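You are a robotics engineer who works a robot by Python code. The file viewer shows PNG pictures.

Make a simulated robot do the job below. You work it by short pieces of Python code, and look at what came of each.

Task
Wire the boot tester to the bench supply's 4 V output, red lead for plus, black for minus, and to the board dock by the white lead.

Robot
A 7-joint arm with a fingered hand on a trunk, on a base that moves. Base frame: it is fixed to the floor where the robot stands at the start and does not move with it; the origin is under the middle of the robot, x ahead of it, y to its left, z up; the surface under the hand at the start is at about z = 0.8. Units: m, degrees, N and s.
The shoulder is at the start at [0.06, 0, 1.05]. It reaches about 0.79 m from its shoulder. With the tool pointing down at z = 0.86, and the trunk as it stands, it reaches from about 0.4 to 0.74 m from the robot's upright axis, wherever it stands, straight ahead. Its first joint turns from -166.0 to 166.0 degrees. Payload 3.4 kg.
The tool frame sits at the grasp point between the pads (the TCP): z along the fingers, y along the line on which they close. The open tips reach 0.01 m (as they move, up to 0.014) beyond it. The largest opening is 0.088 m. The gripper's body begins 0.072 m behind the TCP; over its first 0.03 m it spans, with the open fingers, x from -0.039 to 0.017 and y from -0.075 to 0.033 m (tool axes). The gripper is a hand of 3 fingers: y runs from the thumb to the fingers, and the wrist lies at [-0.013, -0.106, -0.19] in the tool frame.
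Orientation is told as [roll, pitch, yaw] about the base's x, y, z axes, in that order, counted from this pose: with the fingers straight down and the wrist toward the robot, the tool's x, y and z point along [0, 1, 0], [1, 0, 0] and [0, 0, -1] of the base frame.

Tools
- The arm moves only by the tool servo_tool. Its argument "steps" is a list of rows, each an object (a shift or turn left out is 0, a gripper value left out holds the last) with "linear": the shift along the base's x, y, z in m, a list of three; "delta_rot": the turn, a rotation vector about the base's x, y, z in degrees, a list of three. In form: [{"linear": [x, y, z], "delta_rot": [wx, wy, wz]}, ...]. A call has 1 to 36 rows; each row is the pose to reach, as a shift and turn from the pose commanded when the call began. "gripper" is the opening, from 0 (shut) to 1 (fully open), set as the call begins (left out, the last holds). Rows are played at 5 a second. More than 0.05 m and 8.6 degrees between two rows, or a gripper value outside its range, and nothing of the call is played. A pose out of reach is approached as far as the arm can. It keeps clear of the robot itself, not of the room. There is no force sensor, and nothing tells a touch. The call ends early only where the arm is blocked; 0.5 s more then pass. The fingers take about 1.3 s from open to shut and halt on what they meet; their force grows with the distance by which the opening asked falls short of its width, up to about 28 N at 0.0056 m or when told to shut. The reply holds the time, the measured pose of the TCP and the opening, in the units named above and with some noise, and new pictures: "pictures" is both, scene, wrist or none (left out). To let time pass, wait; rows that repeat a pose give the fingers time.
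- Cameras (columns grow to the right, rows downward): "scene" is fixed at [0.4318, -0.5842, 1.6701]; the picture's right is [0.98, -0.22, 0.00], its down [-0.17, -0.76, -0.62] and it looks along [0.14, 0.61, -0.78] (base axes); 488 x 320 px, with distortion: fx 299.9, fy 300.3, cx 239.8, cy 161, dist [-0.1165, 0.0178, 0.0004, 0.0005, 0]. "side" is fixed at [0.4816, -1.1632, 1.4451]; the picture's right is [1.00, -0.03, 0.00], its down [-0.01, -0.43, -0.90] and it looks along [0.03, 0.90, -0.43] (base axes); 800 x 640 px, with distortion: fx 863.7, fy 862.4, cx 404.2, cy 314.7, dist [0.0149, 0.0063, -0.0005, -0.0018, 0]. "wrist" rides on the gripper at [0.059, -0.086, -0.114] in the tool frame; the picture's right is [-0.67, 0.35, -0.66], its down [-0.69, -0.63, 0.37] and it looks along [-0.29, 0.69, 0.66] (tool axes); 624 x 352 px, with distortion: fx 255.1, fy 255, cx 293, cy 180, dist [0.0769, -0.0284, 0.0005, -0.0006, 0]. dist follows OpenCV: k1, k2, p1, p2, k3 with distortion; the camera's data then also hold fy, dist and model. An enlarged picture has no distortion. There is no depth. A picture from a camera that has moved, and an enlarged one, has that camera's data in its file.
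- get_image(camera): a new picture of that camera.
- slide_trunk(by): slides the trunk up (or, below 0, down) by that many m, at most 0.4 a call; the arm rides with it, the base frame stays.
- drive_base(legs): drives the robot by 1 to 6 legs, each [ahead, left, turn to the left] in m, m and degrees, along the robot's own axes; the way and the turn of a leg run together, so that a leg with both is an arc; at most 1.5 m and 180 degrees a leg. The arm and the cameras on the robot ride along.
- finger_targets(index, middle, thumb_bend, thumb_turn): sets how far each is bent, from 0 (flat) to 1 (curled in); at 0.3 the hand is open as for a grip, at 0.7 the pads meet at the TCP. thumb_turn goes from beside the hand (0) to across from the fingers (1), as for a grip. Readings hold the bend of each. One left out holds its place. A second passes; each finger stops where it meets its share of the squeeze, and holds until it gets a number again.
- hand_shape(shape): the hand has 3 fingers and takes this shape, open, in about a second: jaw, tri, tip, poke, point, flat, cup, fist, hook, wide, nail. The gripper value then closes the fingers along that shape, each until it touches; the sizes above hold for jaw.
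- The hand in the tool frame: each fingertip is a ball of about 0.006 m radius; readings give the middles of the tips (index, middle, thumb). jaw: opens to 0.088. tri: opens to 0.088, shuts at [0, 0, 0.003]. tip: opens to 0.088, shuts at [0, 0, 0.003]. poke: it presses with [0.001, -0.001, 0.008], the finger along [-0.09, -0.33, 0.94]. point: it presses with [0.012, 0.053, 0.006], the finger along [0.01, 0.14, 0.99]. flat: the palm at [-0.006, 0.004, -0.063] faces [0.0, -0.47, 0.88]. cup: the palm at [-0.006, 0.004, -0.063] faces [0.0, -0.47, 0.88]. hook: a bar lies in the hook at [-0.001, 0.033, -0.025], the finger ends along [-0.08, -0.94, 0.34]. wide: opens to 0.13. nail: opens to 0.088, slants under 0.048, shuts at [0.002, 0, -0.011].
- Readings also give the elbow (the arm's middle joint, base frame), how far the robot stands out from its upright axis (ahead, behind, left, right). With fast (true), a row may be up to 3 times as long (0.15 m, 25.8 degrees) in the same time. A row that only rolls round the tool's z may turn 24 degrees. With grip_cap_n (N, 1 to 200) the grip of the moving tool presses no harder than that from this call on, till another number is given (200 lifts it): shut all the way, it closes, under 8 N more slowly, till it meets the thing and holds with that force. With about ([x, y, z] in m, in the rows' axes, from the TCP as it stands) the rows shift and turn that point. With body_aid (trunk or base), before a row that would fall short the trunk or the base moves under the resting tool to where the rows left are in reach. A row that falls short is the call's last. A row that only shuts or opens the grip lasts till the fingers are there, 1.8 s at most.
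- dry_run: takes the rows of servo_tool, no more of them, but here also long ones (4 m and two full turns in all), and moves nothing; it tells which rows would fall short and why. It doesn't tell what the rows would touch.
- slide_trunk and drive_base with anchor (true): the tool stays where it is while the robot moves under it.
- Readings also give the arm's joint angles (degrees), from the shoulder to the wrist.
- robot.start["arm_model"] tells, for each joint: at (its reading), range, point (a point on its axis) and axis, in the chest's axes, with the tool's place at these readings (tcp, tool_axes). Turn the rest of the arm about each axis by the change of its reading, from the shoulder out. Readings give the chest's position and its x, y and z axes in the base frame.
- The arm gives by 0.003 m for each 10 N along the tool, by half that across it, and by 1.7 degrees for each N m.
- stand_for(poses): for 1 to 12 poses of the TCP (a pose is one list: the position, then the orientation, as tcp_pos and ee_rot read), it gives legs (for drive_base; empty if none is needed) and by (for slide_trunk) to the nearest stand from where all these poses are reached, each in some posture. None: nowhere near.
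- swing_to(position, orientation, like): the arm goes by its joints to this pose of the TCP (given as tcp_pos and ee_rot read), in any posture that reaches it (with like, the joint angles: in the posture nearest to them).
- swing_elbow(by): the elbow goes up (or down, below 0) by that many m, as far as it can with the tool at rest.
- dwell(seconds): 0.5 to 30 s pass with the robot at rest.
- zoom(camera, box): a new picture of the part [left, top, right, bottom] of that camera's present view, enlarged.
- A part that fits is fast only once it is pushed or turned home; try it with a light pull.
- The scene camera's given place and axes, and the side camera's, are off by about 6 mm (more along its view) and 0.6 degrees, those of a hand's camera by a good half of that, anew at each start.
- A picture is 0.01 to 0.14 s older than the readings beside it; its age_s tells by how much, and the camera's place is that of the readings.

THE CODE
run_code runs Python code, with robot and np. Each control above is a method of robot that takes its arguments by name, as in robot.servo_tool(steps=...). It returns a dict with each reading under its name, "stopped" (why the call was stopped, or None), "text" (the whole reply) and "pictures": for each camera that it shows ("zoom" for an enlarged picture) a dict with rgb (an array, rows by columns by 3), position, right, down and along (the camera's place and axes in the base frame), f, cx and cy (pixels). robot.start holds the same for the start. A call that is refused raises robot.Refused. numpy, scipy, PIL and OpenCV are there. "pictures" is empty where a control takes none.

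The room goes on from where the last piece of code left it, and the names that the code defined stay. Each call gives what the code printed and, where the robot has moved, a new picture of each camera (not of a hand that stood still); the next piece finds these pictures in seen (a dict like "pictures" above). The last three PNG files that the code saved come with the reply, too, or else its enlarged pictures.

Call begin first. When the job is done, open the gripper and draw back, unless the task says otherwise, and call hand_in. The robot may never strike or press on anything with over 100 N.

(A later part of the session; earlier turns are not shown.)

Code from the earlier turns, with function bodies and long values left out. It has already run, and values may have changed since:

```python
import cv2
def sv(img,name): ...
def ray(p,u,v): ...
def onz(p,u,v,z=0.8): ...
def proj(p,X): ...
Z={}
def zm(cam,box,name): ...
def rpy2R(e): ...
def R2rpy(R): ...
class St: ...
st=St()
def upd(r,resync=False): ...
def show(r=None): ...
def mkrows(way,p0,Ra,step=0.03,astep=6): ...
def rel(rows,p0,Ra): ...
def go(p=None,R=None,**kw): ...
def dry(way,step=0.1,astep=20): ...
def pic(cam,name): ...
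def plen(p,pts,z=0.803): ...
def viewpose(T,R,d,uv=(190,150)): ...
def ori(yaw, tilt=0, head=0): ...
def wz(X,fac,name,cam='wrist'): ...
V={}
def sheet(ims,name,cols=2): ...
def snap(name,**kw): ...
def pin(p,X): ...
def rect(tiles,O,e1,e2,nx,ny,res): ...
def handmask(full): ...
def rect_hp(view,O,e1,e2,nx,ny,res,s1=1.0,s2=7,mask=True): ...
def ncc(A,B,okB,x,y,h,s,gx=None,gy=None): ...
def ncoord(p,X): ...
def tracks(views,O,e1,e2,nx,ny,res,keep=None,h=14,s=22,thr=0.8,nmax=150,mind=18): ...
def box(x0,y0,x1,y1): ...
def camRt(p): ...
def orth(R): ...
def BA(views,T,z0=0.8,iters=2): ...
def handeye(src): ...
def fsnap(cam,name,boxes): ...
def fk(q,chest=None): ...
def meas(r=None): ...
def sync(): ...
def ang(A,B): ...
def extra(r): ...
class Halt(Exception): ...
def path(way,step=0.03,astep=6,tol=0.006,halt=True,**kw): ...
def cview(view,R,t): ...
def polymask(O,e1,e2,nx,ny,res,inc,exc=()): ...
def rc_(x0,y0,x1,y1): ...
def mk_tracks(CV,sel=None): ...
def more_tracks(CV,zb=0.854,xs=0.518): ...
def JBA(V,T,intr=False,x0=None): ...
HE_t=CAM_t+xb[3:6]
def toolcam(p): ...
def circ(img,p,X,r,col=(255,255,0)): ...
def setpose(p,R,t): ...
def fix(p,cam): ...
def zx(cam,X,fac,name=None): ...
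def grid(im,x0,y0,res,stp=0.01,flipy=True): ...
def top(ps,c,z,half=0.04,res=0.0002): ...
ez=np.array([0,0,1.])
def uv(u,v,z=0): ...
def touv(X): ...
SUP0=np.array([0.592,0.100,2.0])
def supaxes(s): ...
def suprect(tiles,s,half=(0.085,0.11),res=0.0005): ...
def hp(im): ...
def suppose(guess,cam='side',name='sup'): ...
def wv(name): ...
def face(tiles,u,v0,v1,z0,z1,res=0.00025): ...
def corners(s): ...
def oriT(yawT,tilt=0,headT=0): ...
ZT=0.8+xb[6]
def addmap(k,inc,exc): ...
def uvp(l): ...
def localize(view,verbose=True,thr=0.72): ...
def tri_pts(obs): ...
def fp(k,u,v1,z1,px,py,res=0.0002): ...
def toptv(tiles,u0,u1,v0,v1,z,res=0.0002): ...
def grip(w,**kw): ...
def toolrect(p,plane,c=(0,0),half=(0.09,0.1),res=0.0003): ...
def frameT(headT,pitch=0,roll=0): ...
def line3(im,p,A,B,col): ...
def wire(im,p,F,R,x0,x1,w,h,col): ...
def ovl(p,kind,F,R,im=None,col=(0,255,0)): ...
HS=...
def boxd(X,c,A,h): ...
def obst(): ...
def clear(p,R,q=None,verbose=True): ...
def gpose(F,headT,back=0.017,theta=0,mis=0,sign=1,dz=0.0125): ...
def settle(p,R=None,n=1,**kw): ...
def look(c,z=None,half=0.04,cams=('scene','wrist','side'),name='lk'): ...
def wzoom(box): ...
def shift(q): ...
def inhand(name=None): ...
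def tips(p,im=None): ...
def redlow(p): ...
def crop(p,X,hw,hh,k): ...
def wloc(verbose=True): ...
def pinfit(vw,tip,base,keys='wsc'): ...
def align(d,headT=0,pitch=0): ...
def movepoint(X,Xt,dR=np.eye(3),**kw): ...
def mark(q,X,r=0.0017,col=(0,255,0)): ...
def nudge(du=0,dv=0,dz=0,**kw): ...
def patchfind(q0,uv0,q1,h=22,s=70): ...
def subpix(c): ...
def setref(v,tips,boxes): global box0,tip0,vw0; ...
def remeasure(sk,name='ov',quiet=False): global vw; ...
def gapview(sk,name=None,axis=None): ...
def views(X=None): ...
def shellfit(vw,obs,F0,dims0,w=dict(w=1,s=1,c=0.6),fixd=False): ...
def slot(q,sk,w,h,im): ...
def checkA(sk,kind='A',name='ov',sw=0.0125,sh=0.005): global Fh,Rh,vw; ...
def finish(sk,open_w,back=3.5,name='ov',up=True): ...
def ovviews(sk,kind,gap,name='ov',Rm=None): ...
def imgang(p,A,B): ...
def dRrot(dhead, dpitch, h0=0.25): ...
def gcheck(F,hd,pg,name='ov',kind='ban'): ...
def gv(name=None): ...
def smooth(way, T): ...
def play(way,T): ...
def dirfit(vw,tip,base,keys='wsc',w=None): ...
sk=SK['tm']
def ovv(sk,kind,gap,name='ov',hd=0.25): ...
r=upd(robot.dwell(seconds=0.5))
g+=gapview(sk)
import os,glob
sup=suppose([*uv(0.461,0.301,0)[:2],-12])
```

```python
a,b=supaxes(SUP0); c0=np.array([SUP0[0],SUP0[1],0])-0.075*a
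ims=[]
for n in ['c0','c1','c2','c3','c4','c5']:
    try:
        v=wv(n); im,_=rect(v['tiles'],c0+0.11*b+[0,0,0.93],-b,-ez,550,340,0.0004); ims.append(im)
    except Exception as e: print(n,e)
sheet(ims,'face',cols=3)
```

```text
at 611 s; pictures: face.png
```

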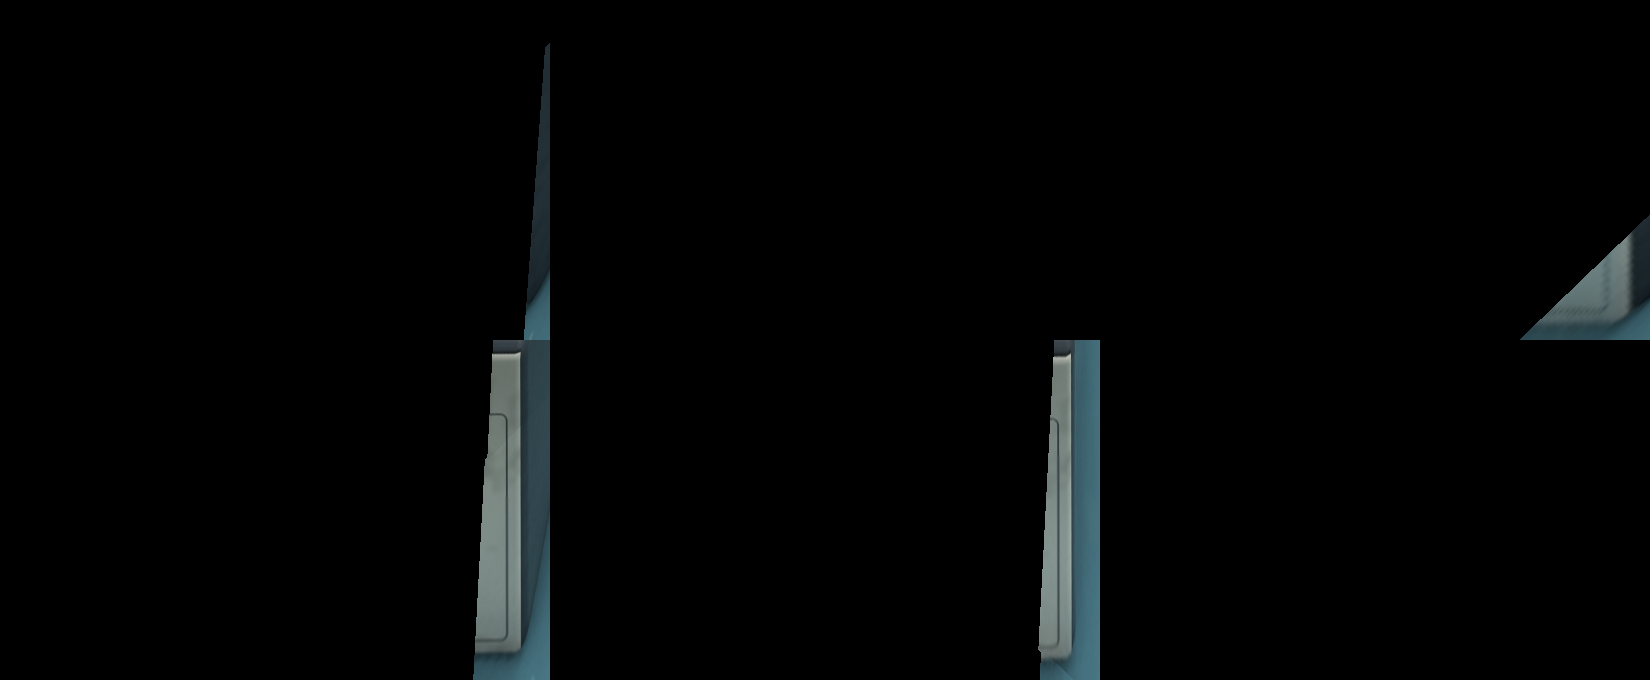

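```python
pc=fix(robot.get_image(camera='scene')['pictures']['scene'],'scene')
for px in ((30,251),(42,207),(5,195)): print(px,touv(onz(pc,*px,0.0)).round(2))
am=robot.start['arm_model']; print(am if not isinstance(am,dict) else {k:(v if k!='joints' else [(j['range']) for j in v]) for k,v in am.items()})
z=robot.zoom(camera='scene',box=[0,130,244,290])
```

```text
(30, 251) [-0.7  0.2  0. ]
(42, 207) [-0.73  0.51  0.  ]
(5, 195) [-1.06  0.61  0.  ]
{'at': [-12.04, -24.59, -54.6, 102.19, 5.86, 65.17, -46.06], 'range': [[-164.0, 164.0], [-84.0, 118.0], [-147.0, 147.0], [2.0, 147.0], [-164.0, 164.0], [-115.0, 115.0], [-172.0, 172.0]], 'point': [[0.0608, -0.0001, -0.1532], [0.0609, -0.0002, 0.0003], [0.0292, -0.007, 0.0714], [-0.0214, -0.0464, 0.2454], [0.0451, -0.1192, 0.2818], [0.2047, -0.2572, 0.2909], [0.2468, -0.2572, 0.2349]], 'axis': [[-0.0008, 0.0002, -1.0], [-0.2086, 0.978, 0.0003], [-0.4062, -0.087, 0.9096], [0.6043, 0.7211, 0.3388], [0.7557, -0.6535, 0.0429], [0.5754, 0.6938, 0.433], [0.6011, 0.0002, -0.7992]], 'slides': [False, False, False, False, False, False, False], 'tcp': [0.3104, -0.2445, 0.101], 'tool_axes': [[-0.0001, 1.0, 0.0002], [1.0, 0.0001, -0.0009], [-0.0009, 0.0002, -1.0]]}
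at 611 s; pictures: 1092_zoom.png
```

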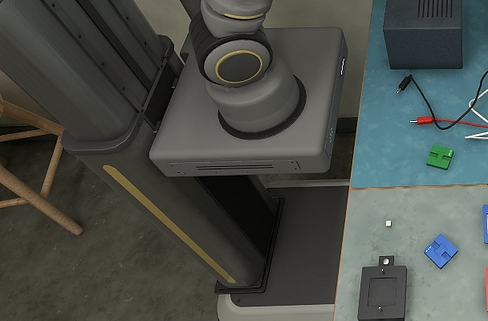

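```python
r=upd(robot.drive_base(legs=[[-0.135,0.064,0]]),resync=True); print(r['stopped'],extra(r)); show()
print(touv([*r['robot x, y, heading'][:2],0]))
a,b=supaxes(sup); cf=np.array([sup[0],sup[1],0.86])-0.075*a
cands=[]
for yaw,tilt in [(0,20),(-20,30),(-30,20),(-45,30),(-60,30),(-45,45),(0,35)]:
    for dist in (0.22,):
        R=oriT(yaw,tilt,0); p=viewpose(cf,R,dist,(170,150)); C=p+R@HE_t
        print(yaw,tilt,'tcp',touv(p).round(3),'cam',touv(C).round(3),'wrist',touv(p+R@np.array([-0.013,-0.106,-0.19])).round(3)); clear(p,R)
```

```text
None []
t 612.8 tcp [0.4975, 0.1408, 1.0423] rot [0.0, -0.1, -100.7] w 0.0266 stopped None 
  q [-26.8, 25.6, 0.6, 77.0, -32.8, 95.5, 119.4] elbow [0.2113, 0.16, 1.2642] trunk [-0.519, 0.071] base [0.007, 0.128, -10.7]
[-0.0176  0.127   0.    ]
0 20 tcp [0.332 0.22  0.915] cam [0.215 0.274 0.987] wrist [0.167 0.207 1.057]
clear {'sup': (0.031, 'h1')}
-20 30 tcp [0.3   0.236 0.891] cam [0.193 0.316 0.954] wrist [0.115 0.26  1.004]
clear {'sup': (0.061, 'h0')}
-30 20 tcp [0.297 0.248 0.902] cam [0.216 0.336 0.987] wrist [0.139 0.289 1.047]
clear {'sup': (0.06, 'h0')}
-45 30 tcp [0.281 0.267 0.88 ] cam [0.207 0.365 0.962] wrist [0.113 0.333 1.003]
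clear {}
-60 30 tcp [0.275 0.289 0.877] cam [0.224 0.39  0.972] wrist [0.124 0.375 1.009]
clear {}
-45 45 tcp [0.279 0.267 0.852] cam [0.187 0.365 0.913] wrist [0.085 0.333 0.927]
clear {}
0 35 tcp [0.319 0.22  0.899] cam [0.188 0.274 0.938] wrist [0.123 0.207 0.994]
clear {'sup': (0.045, 'h1')}
at 613 s; pictures: scene, wrist, side
```

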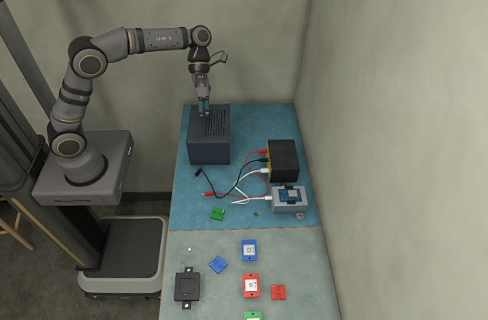

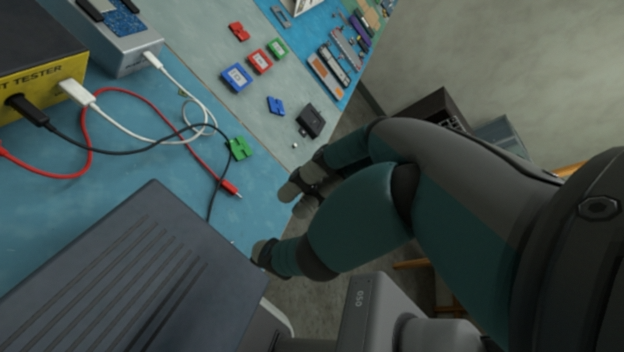

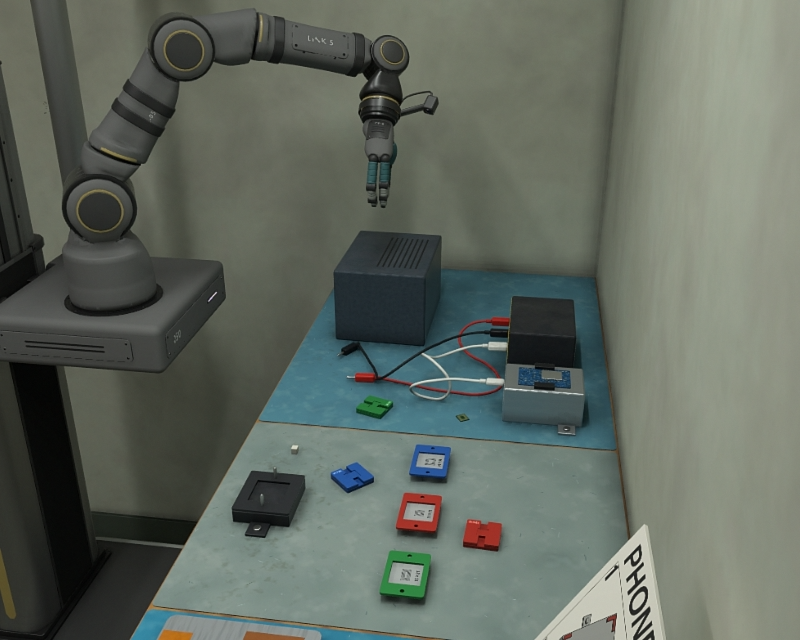

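```python
R=oriT(-50,20,0); p=uv(0.300,0.278,0.895); clear(p,R)
way=[(uv(0.31,0.26,1.02),oriT(-70,10,0)),(p,R)]
d_=dry(way)
if 'every row is in reach' in d_['text']:
    path(way,step=0.02); r=upd(robot.dwell(seconds=0.5)); show()
    TB=[(0,0,208,117),(104,0,312,117),(0,58,208,175),(104,58,312,175),(0,117,208,234),(104,117,312,234),(0,235,208,352),(104,200,312,317),(190,0,398,117)]
    def wtiles(TB=TB): return [fix(robot.zoom(camera='wrist',box=list(b))['pictures']['zoom'],'wrist') for b in TB]
    ts=wtiles()
    def supface(ts,s,res=0.0002,off=0.0):
        a,b=supaxes(s); c0=np.array([s[0],s[1],0])-(0.075+off)*a
        im,_=rect(ts,c0+0.11*b+[0,0,0.93],-b,-ez,int(0.22/res),int(0.14/res),res)
        for v in np.arange(-0.1,0.1001,0.02):
            x=int(round((0.11-v)/res)); cv2.line(im,(x,0),(x,8),(255,255,0),1); cv2.putText(im,'%d'%round(v*1000),(x-12,20),0,0.4,(255,255,0),1)
        for z in np.arange(0.80,0.93,0.02):
            y=int(round((0.93-z)/res)); cv2.line(im,(0,y),(8,y),(255,255,0),1); cv2.putText(im,'%d'%round(z*1000),(10,y+4),0,0.4,(255,255,0),1)
        return im
    sv(supface(ts,sup),'face.png')
```

```text
clear {'sup': (0.062, 'h0')}
every row is in reach
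fingertips at the last pose, as now bent (base frame): [[0.363, 0.201, 0.896], [0.35, 0.193, 0.893], [0.34, 0.234, 0.887]]
t 617.7 tcp [0.3501, 0.2136, 0.8935] rot [15.4, -12.8, -62.8] w 0.0266 stopped None 
  q [-43.6, 7.9, 18.0, 143.1, -64.9, 62.7, 166.4] elbow [0.1235, 0.1596, 1.2988] trunk [-0.519, 0.071] base [0.007, 0.1279, -10.7]
at 618 s; pictures: scene, wrist, side, face.png
```

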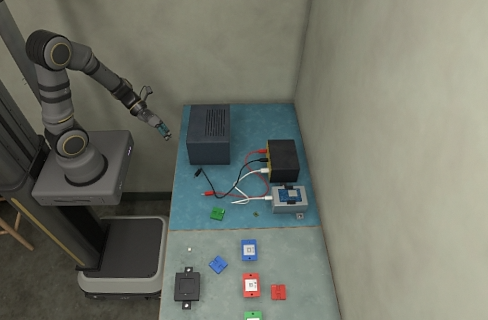

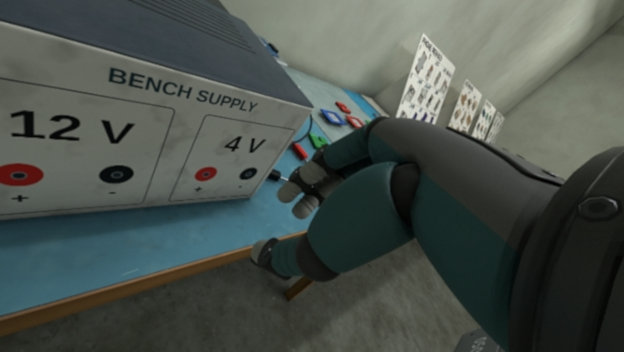

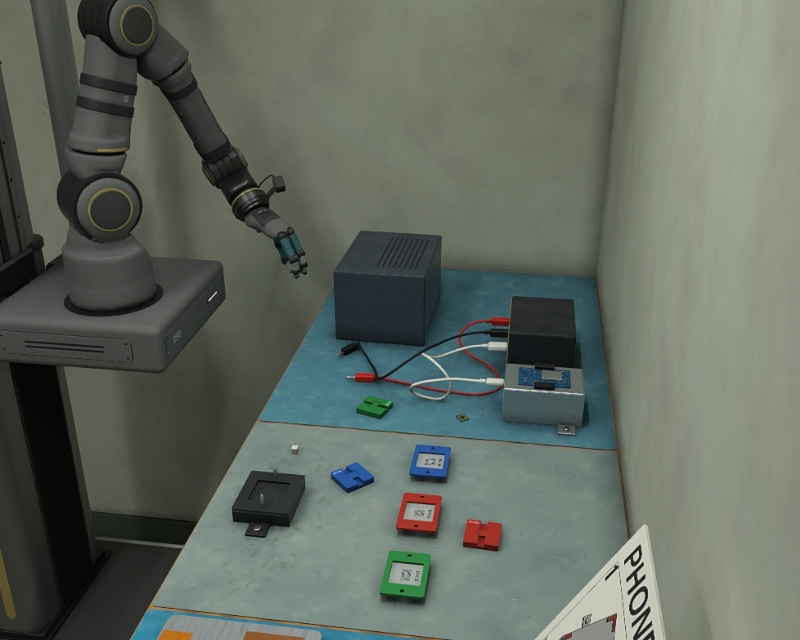

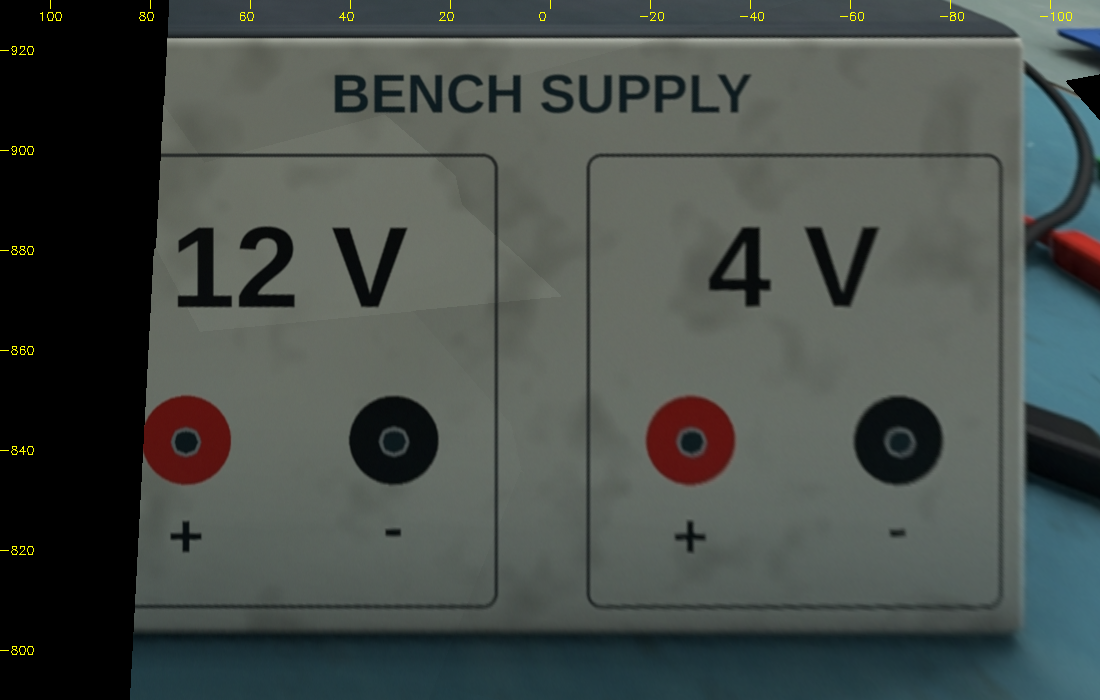

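```python
go(uv(0.31,0.28,0.93),oriT(-50,15,0))
r=upd(robot.drive_base(legs=[[-0.06,0,0]]),resync=True); print(r['stopped'],extra(r),touv([*r['robot x, y, heading'][:2],0]))
r=robot.servo_tool(steps=[dict(linear=[0,0,0])],grip_cap_n=200)
r=upd(robot.hand_shape(shape='fist')); r=upd(robot.dwell(seconds=1.5)); print(r['fingertips'])
Rp=oriT(0,20,0); way=[(uv(0.315,0.29,0.92),oriT(-25,15,0)),(uv(0.335,0.304,0.862),Rp)]
d_=dry(way+[(uv(0.45,0.304,0.862),Rp)])
if 'every row is in reach' in d_['text']:
    path(way,step=0.015); r=upd(robot.dwell(seconds=0.5)); show()
    q=zx('side',uv(0.36,0.30,0.89),5,'a'); q=zx('scene',uv(0.36,0.30,0.89),5,'b')
```

```text
None [] [-0.0727  0.1263  0.    ]
[[0.0047, -0.0048, -0.0487], [-0.008, -0.0056, -0.0475], [0.0169, 0.0156, -0.016]]
every row is in reach
fingertips at the last pose, as now bent (base frame): [[0.48, 0.221, 0.905], [0.477, 0.209, 0.905], [0.511, 0.227, 0.882]]
t 626.5 tcp [0.3894, 0.2345, 0.8601] rot [0.1, -20.0, -11.1] w 0.0001 stopped None 
  q [-32.5, 17.6, 8.3, 143.1, -126.7, 45.3, 159.6] elbow [0.1156, 0.1738, 1.2828] trunk [-0.519, 0.071] base [-0.0473, 0.1379, -11.1]
at 626 s; pictures: scene, wrist, side, a.png, b.png
```

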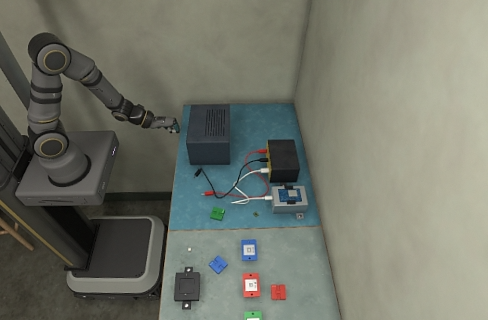

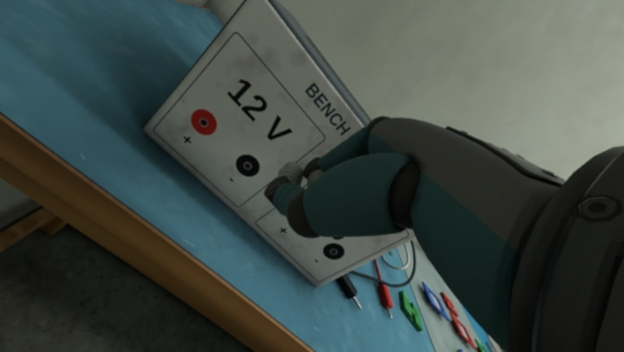

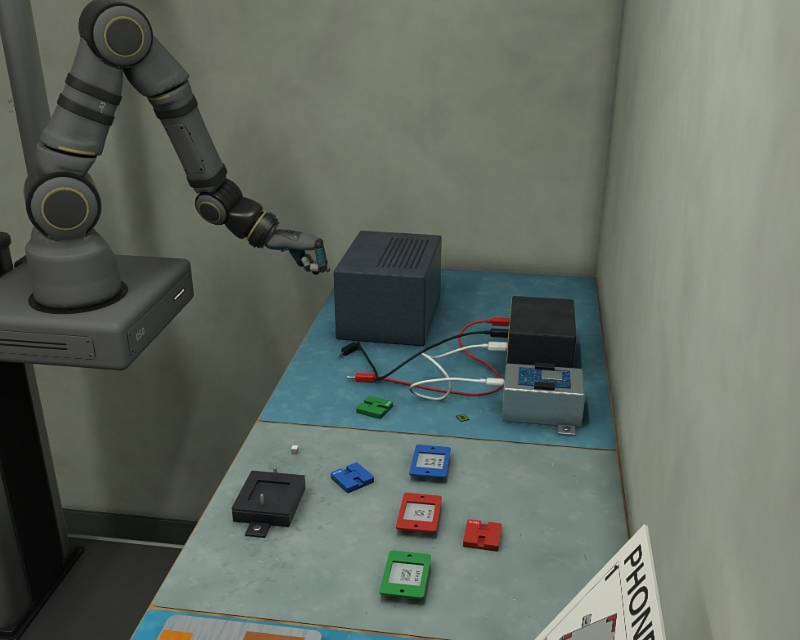

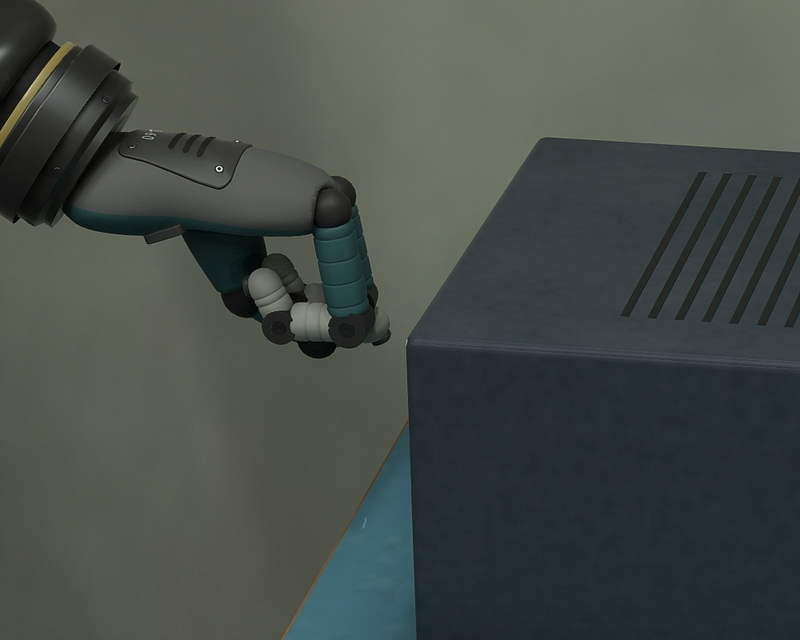

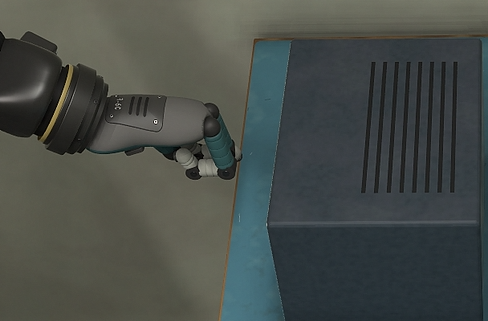

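```python
Rp=oriT(0,14,0)
go(uv(0.35,0.3035,0.848),Rp,step=0.006,astep=2)
for u_ in (0.365,0.375,0.385,0.402):
    go(uv(u_,0.3035,0.848),step=0.004,tol=0.016); print(u_,touv(meas()[0]),st.last['fingertips'])
r=upd(robot.dwell(seconds=0.5))
sup=suppose([*uv(0.485,0.3015,0)[:2],-12]); print(touv([*sup[:2],0]))
```

```text
0.365 [0.3673 0.3016 0.848 ] [[0.0047, -0.0048, -0.0487], [-0.008, -0.0056, -0.0475], [0.0169, 0.0156, -0.016]]
0.375 [0.3705 0.303  0.8469] [[0.0047, -0.0048, -0.0487], [-0.008, -0.0075, -0.0498], [0.0169, 0.0156, -0.016]]
0.385 [0.3759 0.3029 0.8474] [[0.0044, -0.0038, -0.0495], [-0.008, -0.0075, -0.0498], [0.0159, 0.015, -0.0163]]
0.402 [0.3932 0.3047 0.8477] [[0.0042, -0.0049, -0.0483], [-0.008, -0.0075, -0.0498], [0.0159, 0.015, -0.0163]]
supply [  0.5331   0.2056 -12.4   ] score 0.98 moved 0.1209 turned -14.4
[0.484  0.3035 0.    ]
at 634 s; pictures: scene, wrist, side, sup.png
```

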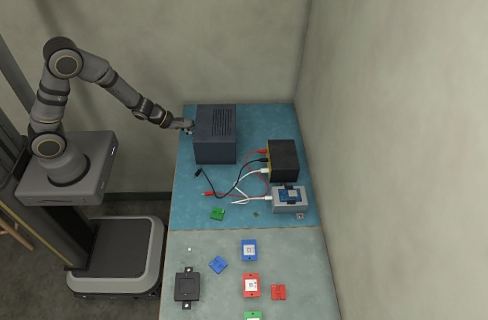

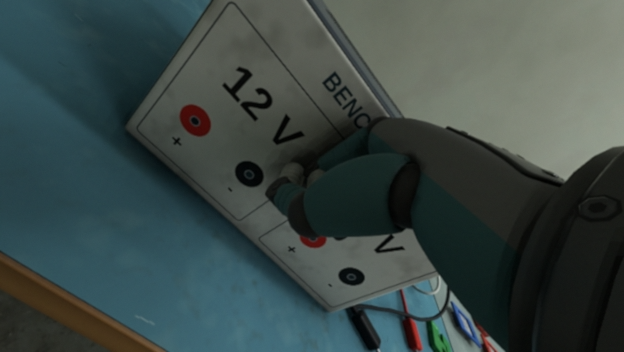

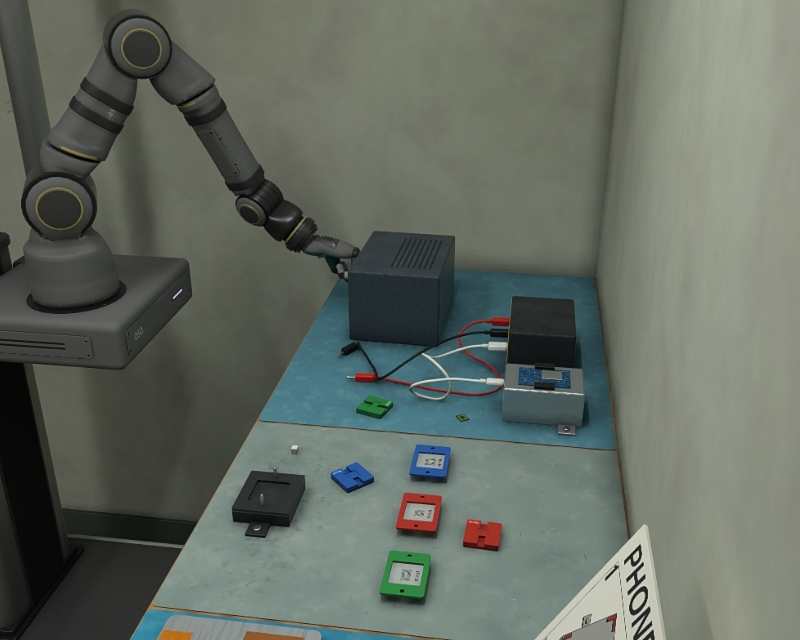

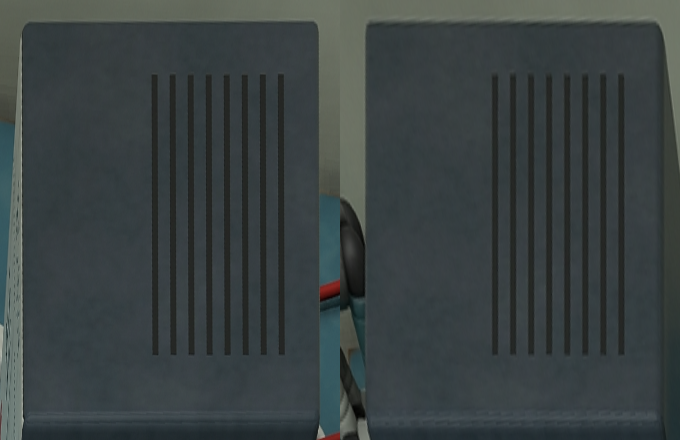

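```python
go(uv(0.440,0.3015,0.848),step=0.004,tol=0.016); print(touv(meas()[0]))
r=upd(robot.dwell(seconds=0.5))
go(uv(0.39,0.3015,0.86),step=0.01,tol=0.016); go(uv(0.37,0.29,0.90),oriT(-15,14,0),step=0.015)
sup=suppose([*uv(0.522,0.304,0)[:2],-12]); print(touv([*sup[:2],0]),[touv(c).round(4) for c in corners(sup)])
a=zx('scene',uv(0.53,0.16,ZT),3,'ovw'); b=zx('side',uv(0.54,0.14,ZT+0.02),3,'ovs')
```

```text
[0.4326 0.3021 0.847 ]
supply [ 0.5744  0.1986 -9.2   ] score 0.98 moved 0.1002 turned -11.2
[0.526  0.3046 0.    ] [array([0.4542, 0.2023, 0.    ]), array([0.6041, 0.207 , 0.    ]), array([0.5978, 0.4069, 0.    ]), array([0.4479, 0.4022, 0.    ])]
at 640 s; pictures: scene, wrist, side, sup.png, ovw.png, ovs.png
```

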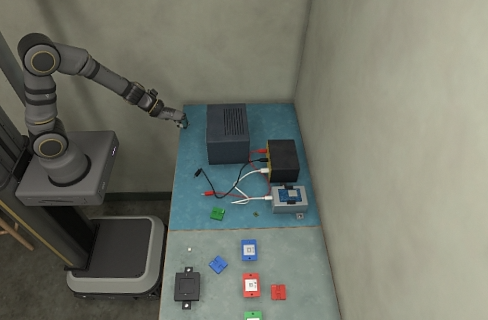

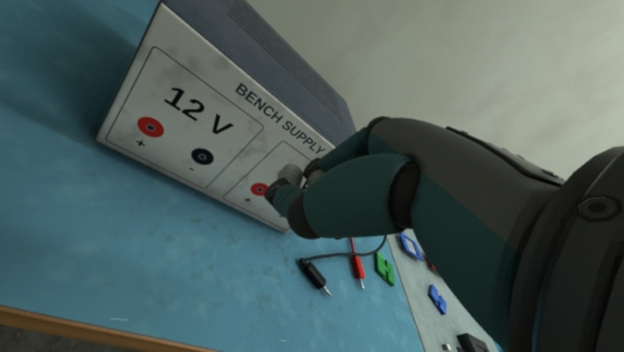

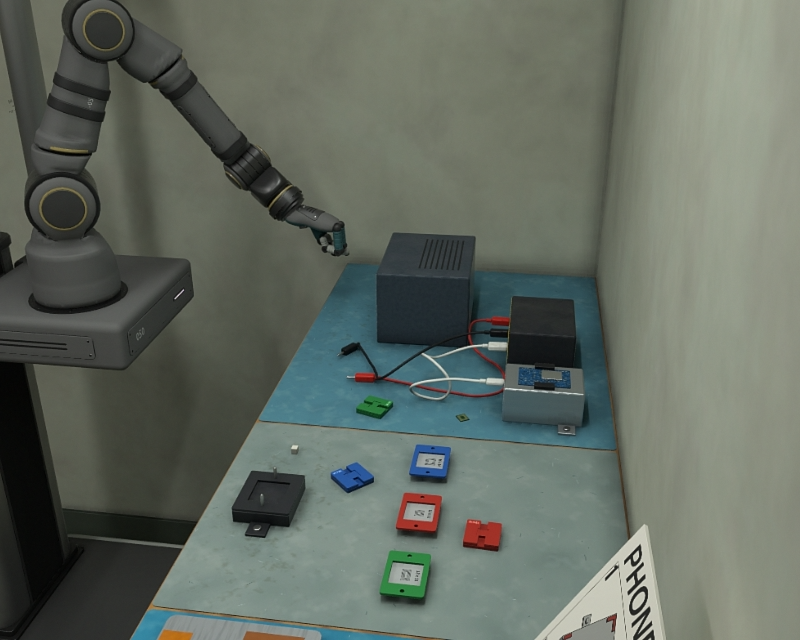

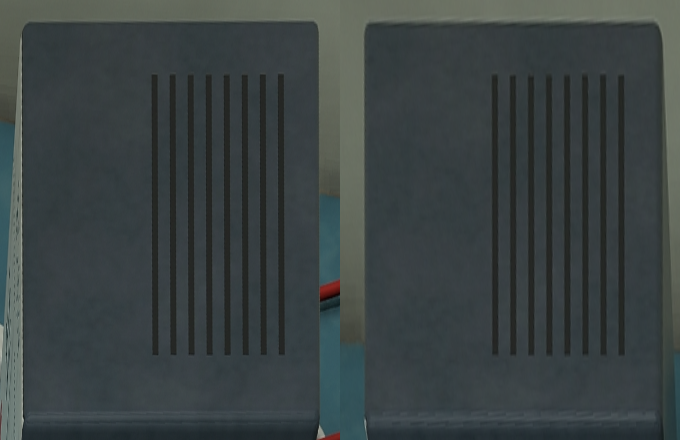

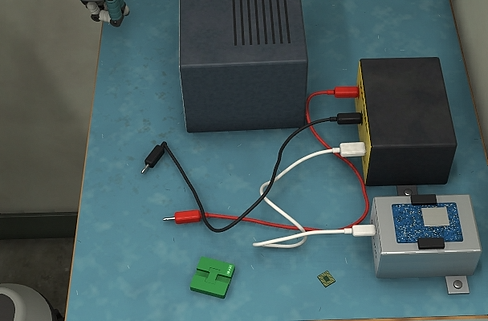

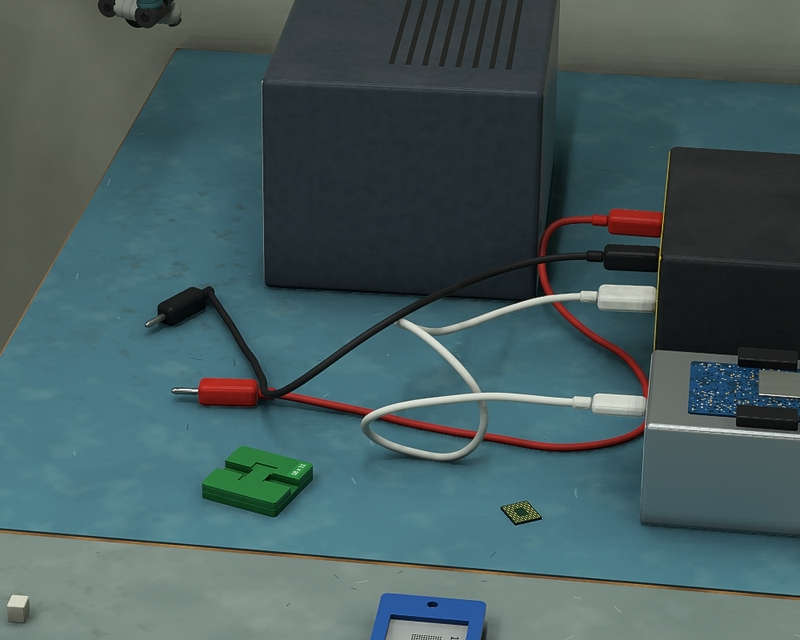

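```python
go(uv(0.38,0.20,1.0),oriT(-15,5,0))
r=upd(robot.hand_shape(shape='jaw')); r=grip(0.032,grip_cap_n=10); r=upd(robot.dwell(seconds=1.0)); print(r['fingertips'])
r=upd(robot.drive_base(legs=[[0.08,0,0]]),resync=True); print(r['stopped'],extra(r),touv([*r['robot x, y, heading'][:2],0])); show()
ps=look((0.43,0.125),half=0.08,cams=('scene','side'),name='lk0')
```

```text
[[0.0045, 0.0223, 0.0024], [-0.0085, 0.0216, 0.0032], [0.0007, -0.0217, 0.0028]]
None [] [0.0034 0.127  0.    ]
t 647.4 tcp [0.4884, 0.1094, 1.0003] rot [1.4, -4.7, -26.4] w 0.031 stopped None 
  q [-21.2, -7.7, -3.4, 128.1, -44.9, 30.1, 67.5] elbow [0.0886, 0.1098, 1.3087] trunk [-0.519, 0.071] base [0.0276, 0.124, -11.0]
at 647 s; pictures: scene, wrist, side, lk0.png
```

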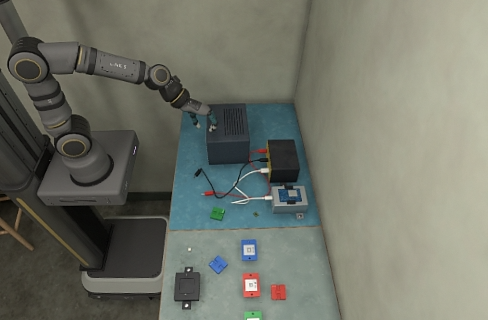

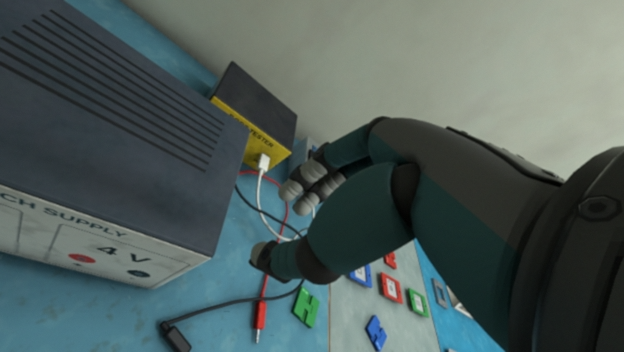

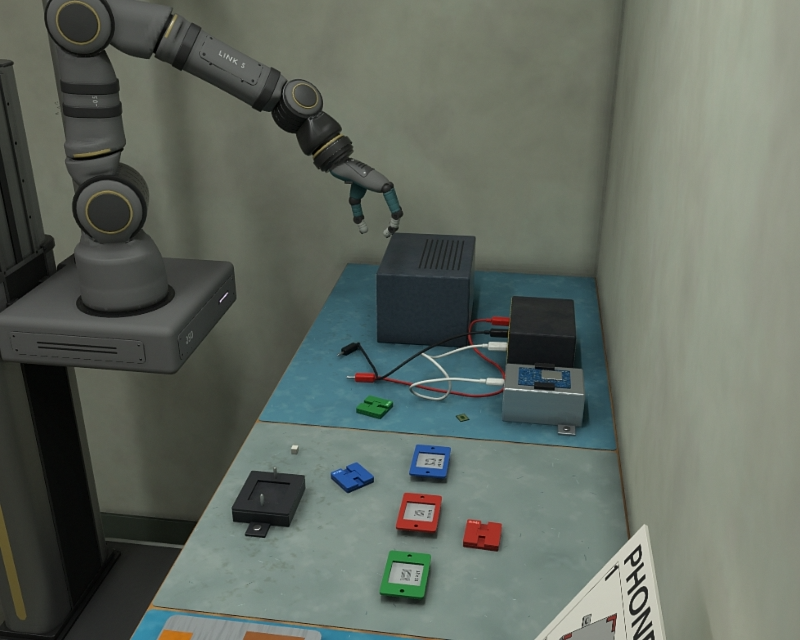

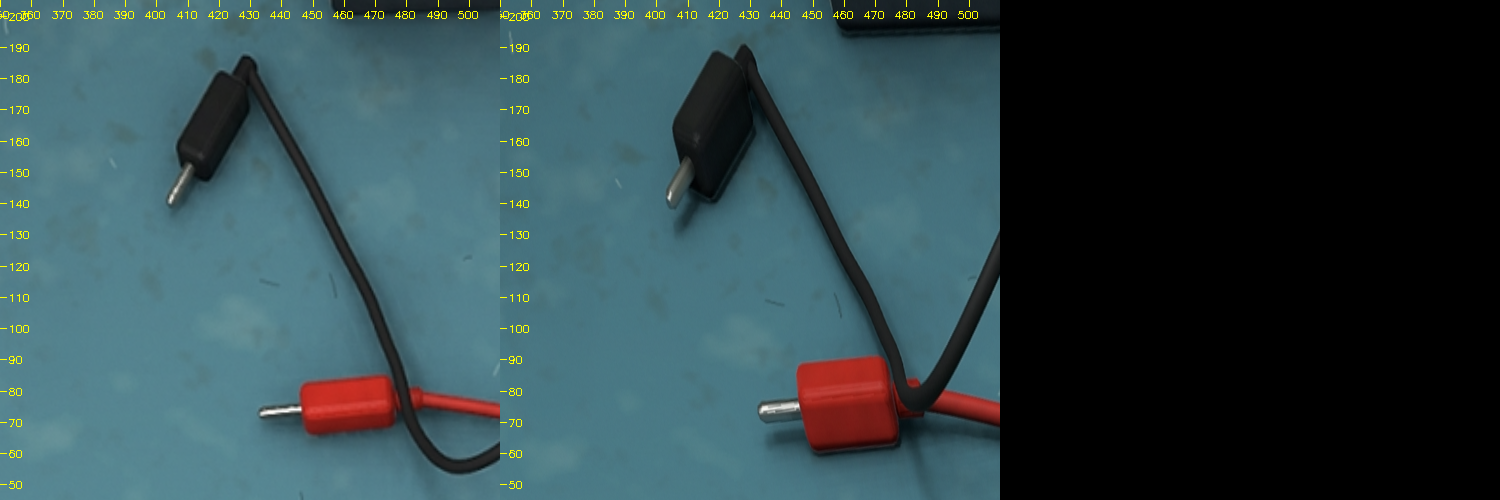

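```python
print(HS)
Ts=uv(0.4526,0.252,0.8406)
VP=[]
for yaw,tilt,dist,px in [(-45,15,0.17,(200,110)),(10,15,0.17,(170,120)),(55,15,0.17,(150,130))]:
    R=oriT(yaw,tilt,0); p=viewpose(Ts,R,dist,px); C=p+R@HE_t
    print(yaw,tilt,'tcp',touv(p).round(3),'cam',touv(C).round(3),'wrist',touv(p+R@np.array([-0.013,-0.106,-0.19])).round(3)); clear(p,R); VP.append((p,R))
```

```text
[((0.005, 0.033, -0.025), 0.008), ((-0.009, 0.035, -0.025), 0.008), ((0.006, 0.027, -0.06), 0.011), ((-0.011, 0.027, -0.06), 0.011), ((0.002, -0.026, -0.04), 0.012), ((0.002, -0.03, -0.065), 0.018), ((-0.005, -0.005, -0.08), 0.022), ((-0.01, -0.035, -0.095), 0.027), ((-0.013, -0.064, -0.128), 0.037), ((-0.013, -0.085, -0.16), 0.04), ((-0.013, -0.106, -0.19), 0.05), ((0.058, -0.092, -0.118), 0.021)]
-45 15 tcp [0.375 0.214 0.83 ] cam [0.325 0.312 0.928] wrist [0.245 0.28  0.991]
clear {'sup': (0.052, 'h0')}
10 15 tcp [0.449 0.162 0.859] cam [0.331 0.2   0.94 ] wrist [0.301 0.131 1.017]
clear {'sup': (0.019, 'h2')}
55 15 tcp [0.516 0.195 0.884] cam [0.399 0.156 0.964] wrist [0.418 0.101 1.055]
clear {'sup': (-0.019, 'h0')}
at 647 s; pictures: none, as the robot has not moved
```

```python
VP=[(uv(0.365,0.225,0.875),oriT(-45,15,0)),(uv(0.405,0.165,0.885),oriT(0,15,0)),(uv(0.45,0.13,0.895),oriT(40,15,0))]
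for p,R in VP: clear(p,R)
d_=dry([(uv(0.38,0.21,1.0),VP[0][1])]+VP)
TB2=[(0,0,208,117),(104,0,312,117),(0,58,208,175),(104,58,312,175),(0,117,208,234),(104,117,312,234),(0,176,208,293),(0,235,208,352),(104,200,312,317),(190,0,398,117),(190,235,398,352)]
def wview():
    r=upd(robot.dwell(seconds=0.5))
    full=fix(robot.get_image(camera='wrist')['pictures']['wrist'],'wrist')
    v=dict(full=full,tiles=wtiles(TB2),wrist=True); return v,localize(v)
SV=[]
if 'every row is in reach' in d_['text']:
    go(uv(0.38,0.21,1.0),VP[0][1])
    for p,R in VP:
        go(p,R,step=0.02); SV.append(wview())
    sheet([supface(v[1]['tiles'],sup,0.0004) for v in SV]+[cv2.resize(v[1]['full']['rgb'],(550,350)) for v in SV],'face',cols=3)
```

```text
clear {'sup': (0.062, 'h0')}
clear {'sup': (0.032, 'h0')}
clear {'sup': (0.04, 'h0')}
would fall short: row 5, 6, 7, 8, 9 (row 5: joint 4 at its end (1 is at the shoulder); short by 0.023 m and 15.0 degrees; another posture of the arm reaches the last pose; with body_aid the robot looks for a place from which the rows are in reach)
fingertips at the last pose, as now bent (base frame): [[0.484, 0.057, 0.896], [0.49, 0.045, 0.898], [0.448, 0.031, 0.889]]
at 647 s; pictures: scene, wrist, side
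```

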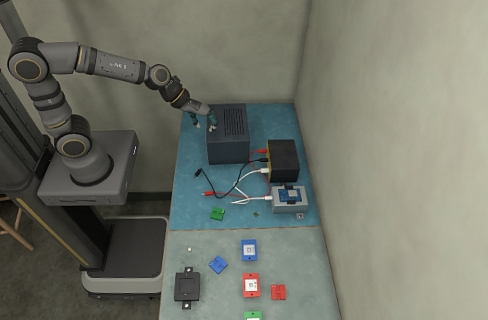

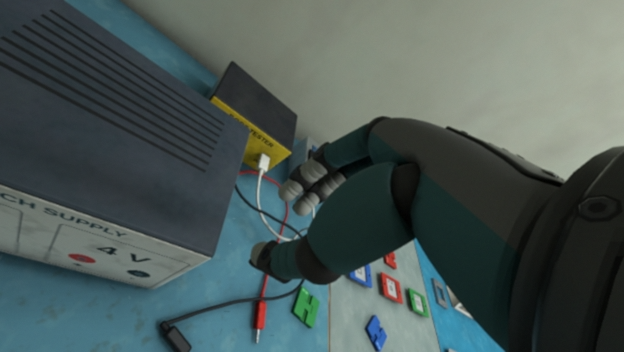

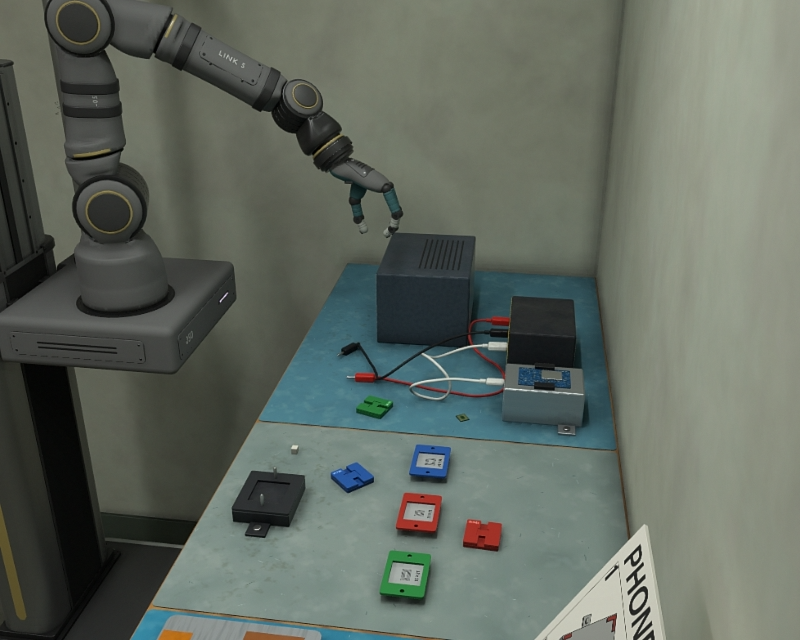

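```python
r=upd(robot.drive_base(legs=[[-0.06,-0.04,0]]),resync=True); print(r['stopped'],extra(r),touv([*r['robot x, y, heading'][:2],0]))
d_=dry([(uv(0.38,0.21,1.0),VP[0][1])]+VP)
SV=[]
if 'every row is in reach' in d_['text']:
    go(uv(0.38,0.21,1.0),VP[0][1])
    for p,R in VP:
        go(p,R,step=0.02); SV.append(wview()); print(st.last['joint angles'])
    sheet([supface(v[1]['tiles'],sup,0.0004) for v in SV]+[cv2.resize(v[1]['full']['rgb'],(550,350)) for v in SV],'face',cols=3)
```

```text
None [] [-0.052   0.0867  0.    ]
every row is in reach
fingertips at the last pose, as now bent (base frame): [[0.485, 0.057, 0.895], [0.492, 0.044, 0.897], [0.45, 0.031, 0.888]]
loc n 41 in 30 rot [ 0.02 -0.01 -0.02] t [ 0.84  0.58 -0.66]
[-29.8, 18.7, 11.8, 130.1, -78.0, 51.8, 152.7]
loc n 69 in 49 rot [ 0.   -0.04  0.01] t [ 0.49 -0.36  0.75]
[-11.8, 9.3, 2.2, 141.6, -152.4, 24.7, 163.2]
loc n 64 in 48 rot [-0.09  0.   -0.02] t [ 0.05  0.85 -0.56]
[66.0, 37.9, 66.2, 124.5, -165.0, -0.1, 104.6]
at 659 s; pictures: scene, wrist, side, face.png
```

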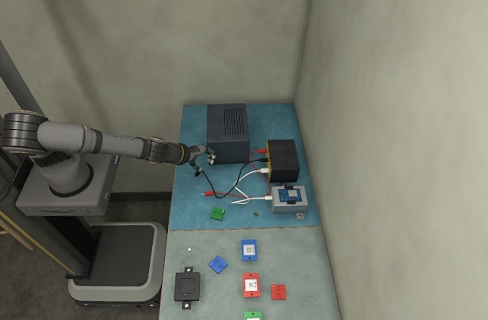

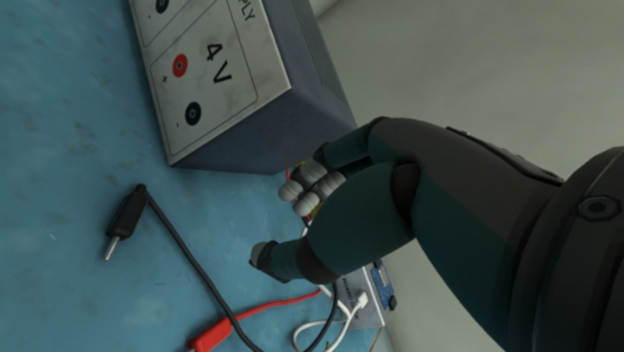

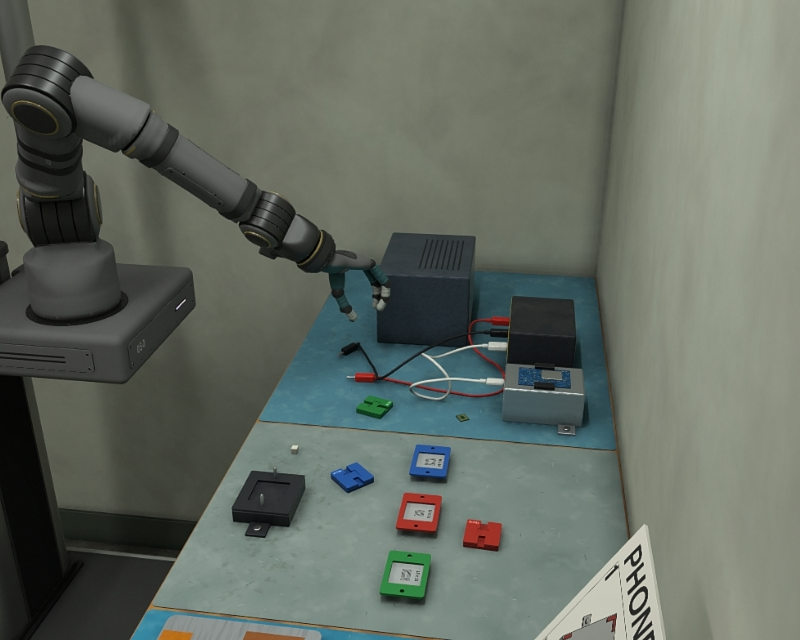

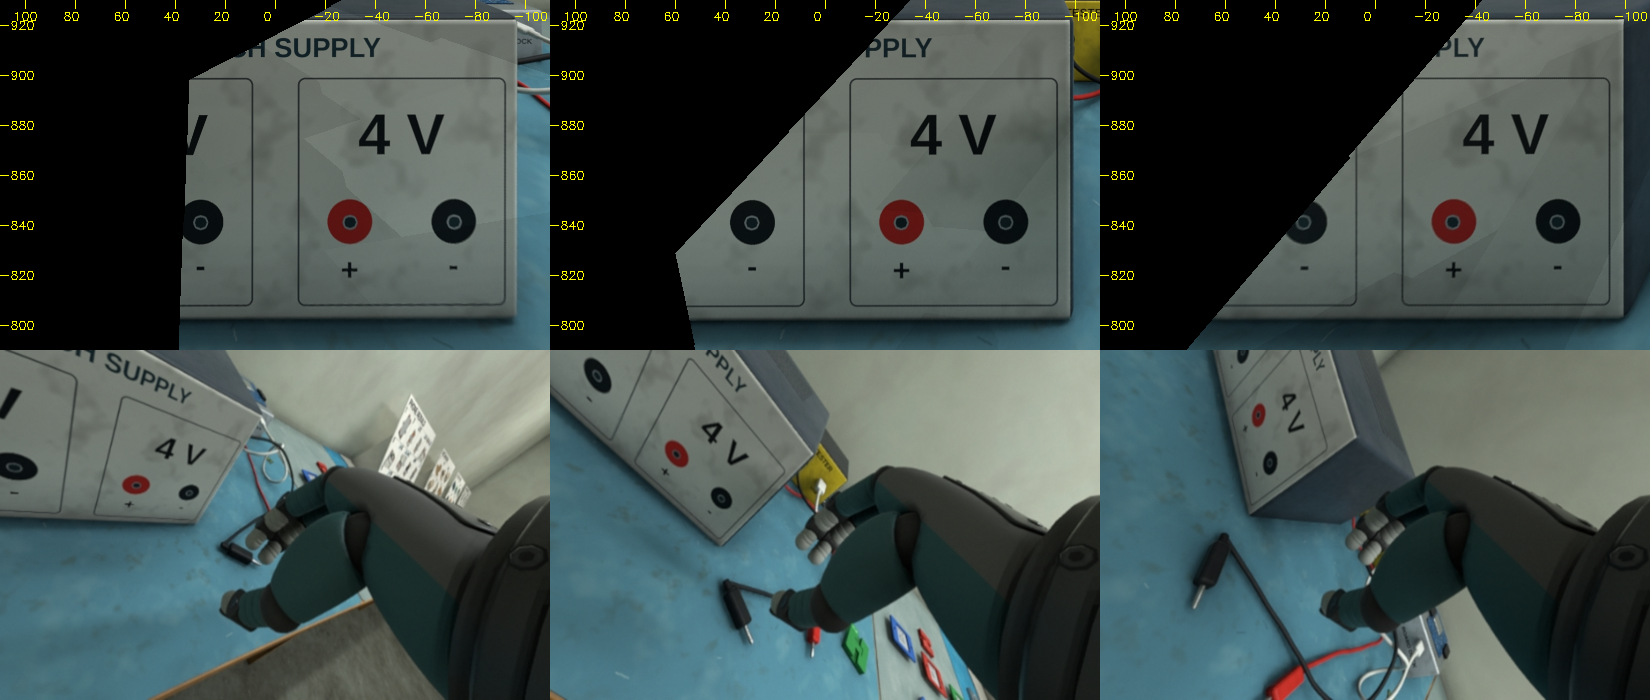

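```python
from scipy import ndimage as ndi
def disc(view,s,vv,off=0.001,res=0.0001):
    a,b=supaxes(s); c0=np.array([s[0],s[1],0])-(0.075-off)*a; n=280
    O=c0+(vv+0.014)*b+[0,0,0.8408+0.014]; im,idx=rect(view['tiles'],O,-b,-ez,n,n,res)
    g=im[...,1].astype(float); bg=np.median(np.r_[g[:20].ravel(),g[-20:].ravel()]); fg=np.median(g[ (np.hypot(*np.mgrid[-140:140,-140:140])>50)&(np.hypot(*np.mgrid[-140:140,-140:140])<70)])
    m=g<(bg+fg)/2; lab,k=ndi.label(m); m=ndi.binary_fill_holes(lab==(np.argmax(np.bincount(lab.ravel())[1:])+1)); y,x=ndi.center_of_mass(m)
    return O-res*x*b-res*y*ez,np.sqrt(m.sum()/np.pi)*res,im
def sockets(views,s):
    out={}
    for nm,vv in (('sp',-0.0305),('sm',-0.0722)):
        A=np.zeros((3,3));bb=np.zeros(3);L=[]
        for v in views:
            X,rad,_=disc(v,s,vv); o=np.array(v['full']['position']); d=X-o; d/=np.linalg.norm(d); M=np.eye(3)-np.outer(d,d); A+=M; bb+=M@o; L.append((o,M,rad,X))
        X=np.linalg.solve(A,bb); out[nm]=X
        print(nm,touv(X).round(4),'res',[round(np.linalg.norm(M@(X-o))*1e3,2) for o,M,_,_ in L],'rad',[round(l[2]*1e3,2) for l in L])
    e=touv(out['sp']-out['sm']); print('spacing',np.linalg.norm(e).round(4),'heading',np.degrees(np.arctan2(-e[0],e[1])).round(2))
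    return out
S1=sockets([v[1] for v in SV],sup); S0=sockets([v[0] for v in SV],sup)
```

```text
sp [0.453  0.2721 0.8405] res [np.float64(0.01), np.float64(0.01), np.float64(0.01)] rad [np.float64(8.98), np.float64(8.98), np.float64(8.95)]
sm [0.4544 0.2302 0.8406] res [np.float64(0.01), np.float64(0.02), np.float64(0.02)] rad [np.float64(8.92), np.float64(8.95), np.float64(8.94)]
spacing 0.042 heading 1.91
sp [0.4524 0.2716 0.8408] res [np.float64(0.4), np.float64(1.06), np.float64(0.8)] rad [np.float64(9.03), np.float64(9.02), np.float64(8.95)]
sm [0.4538 0.2297 0.8408] res [np.float64(0.49), np.float64(1.1), np.float64(0.76)] rad [np.float64(8.96), np.float64(8.99), np.float64(8.94)]
spacing 0.0419 heading 1.92
at 659 s; pictures: none, as the robot has not moved
```

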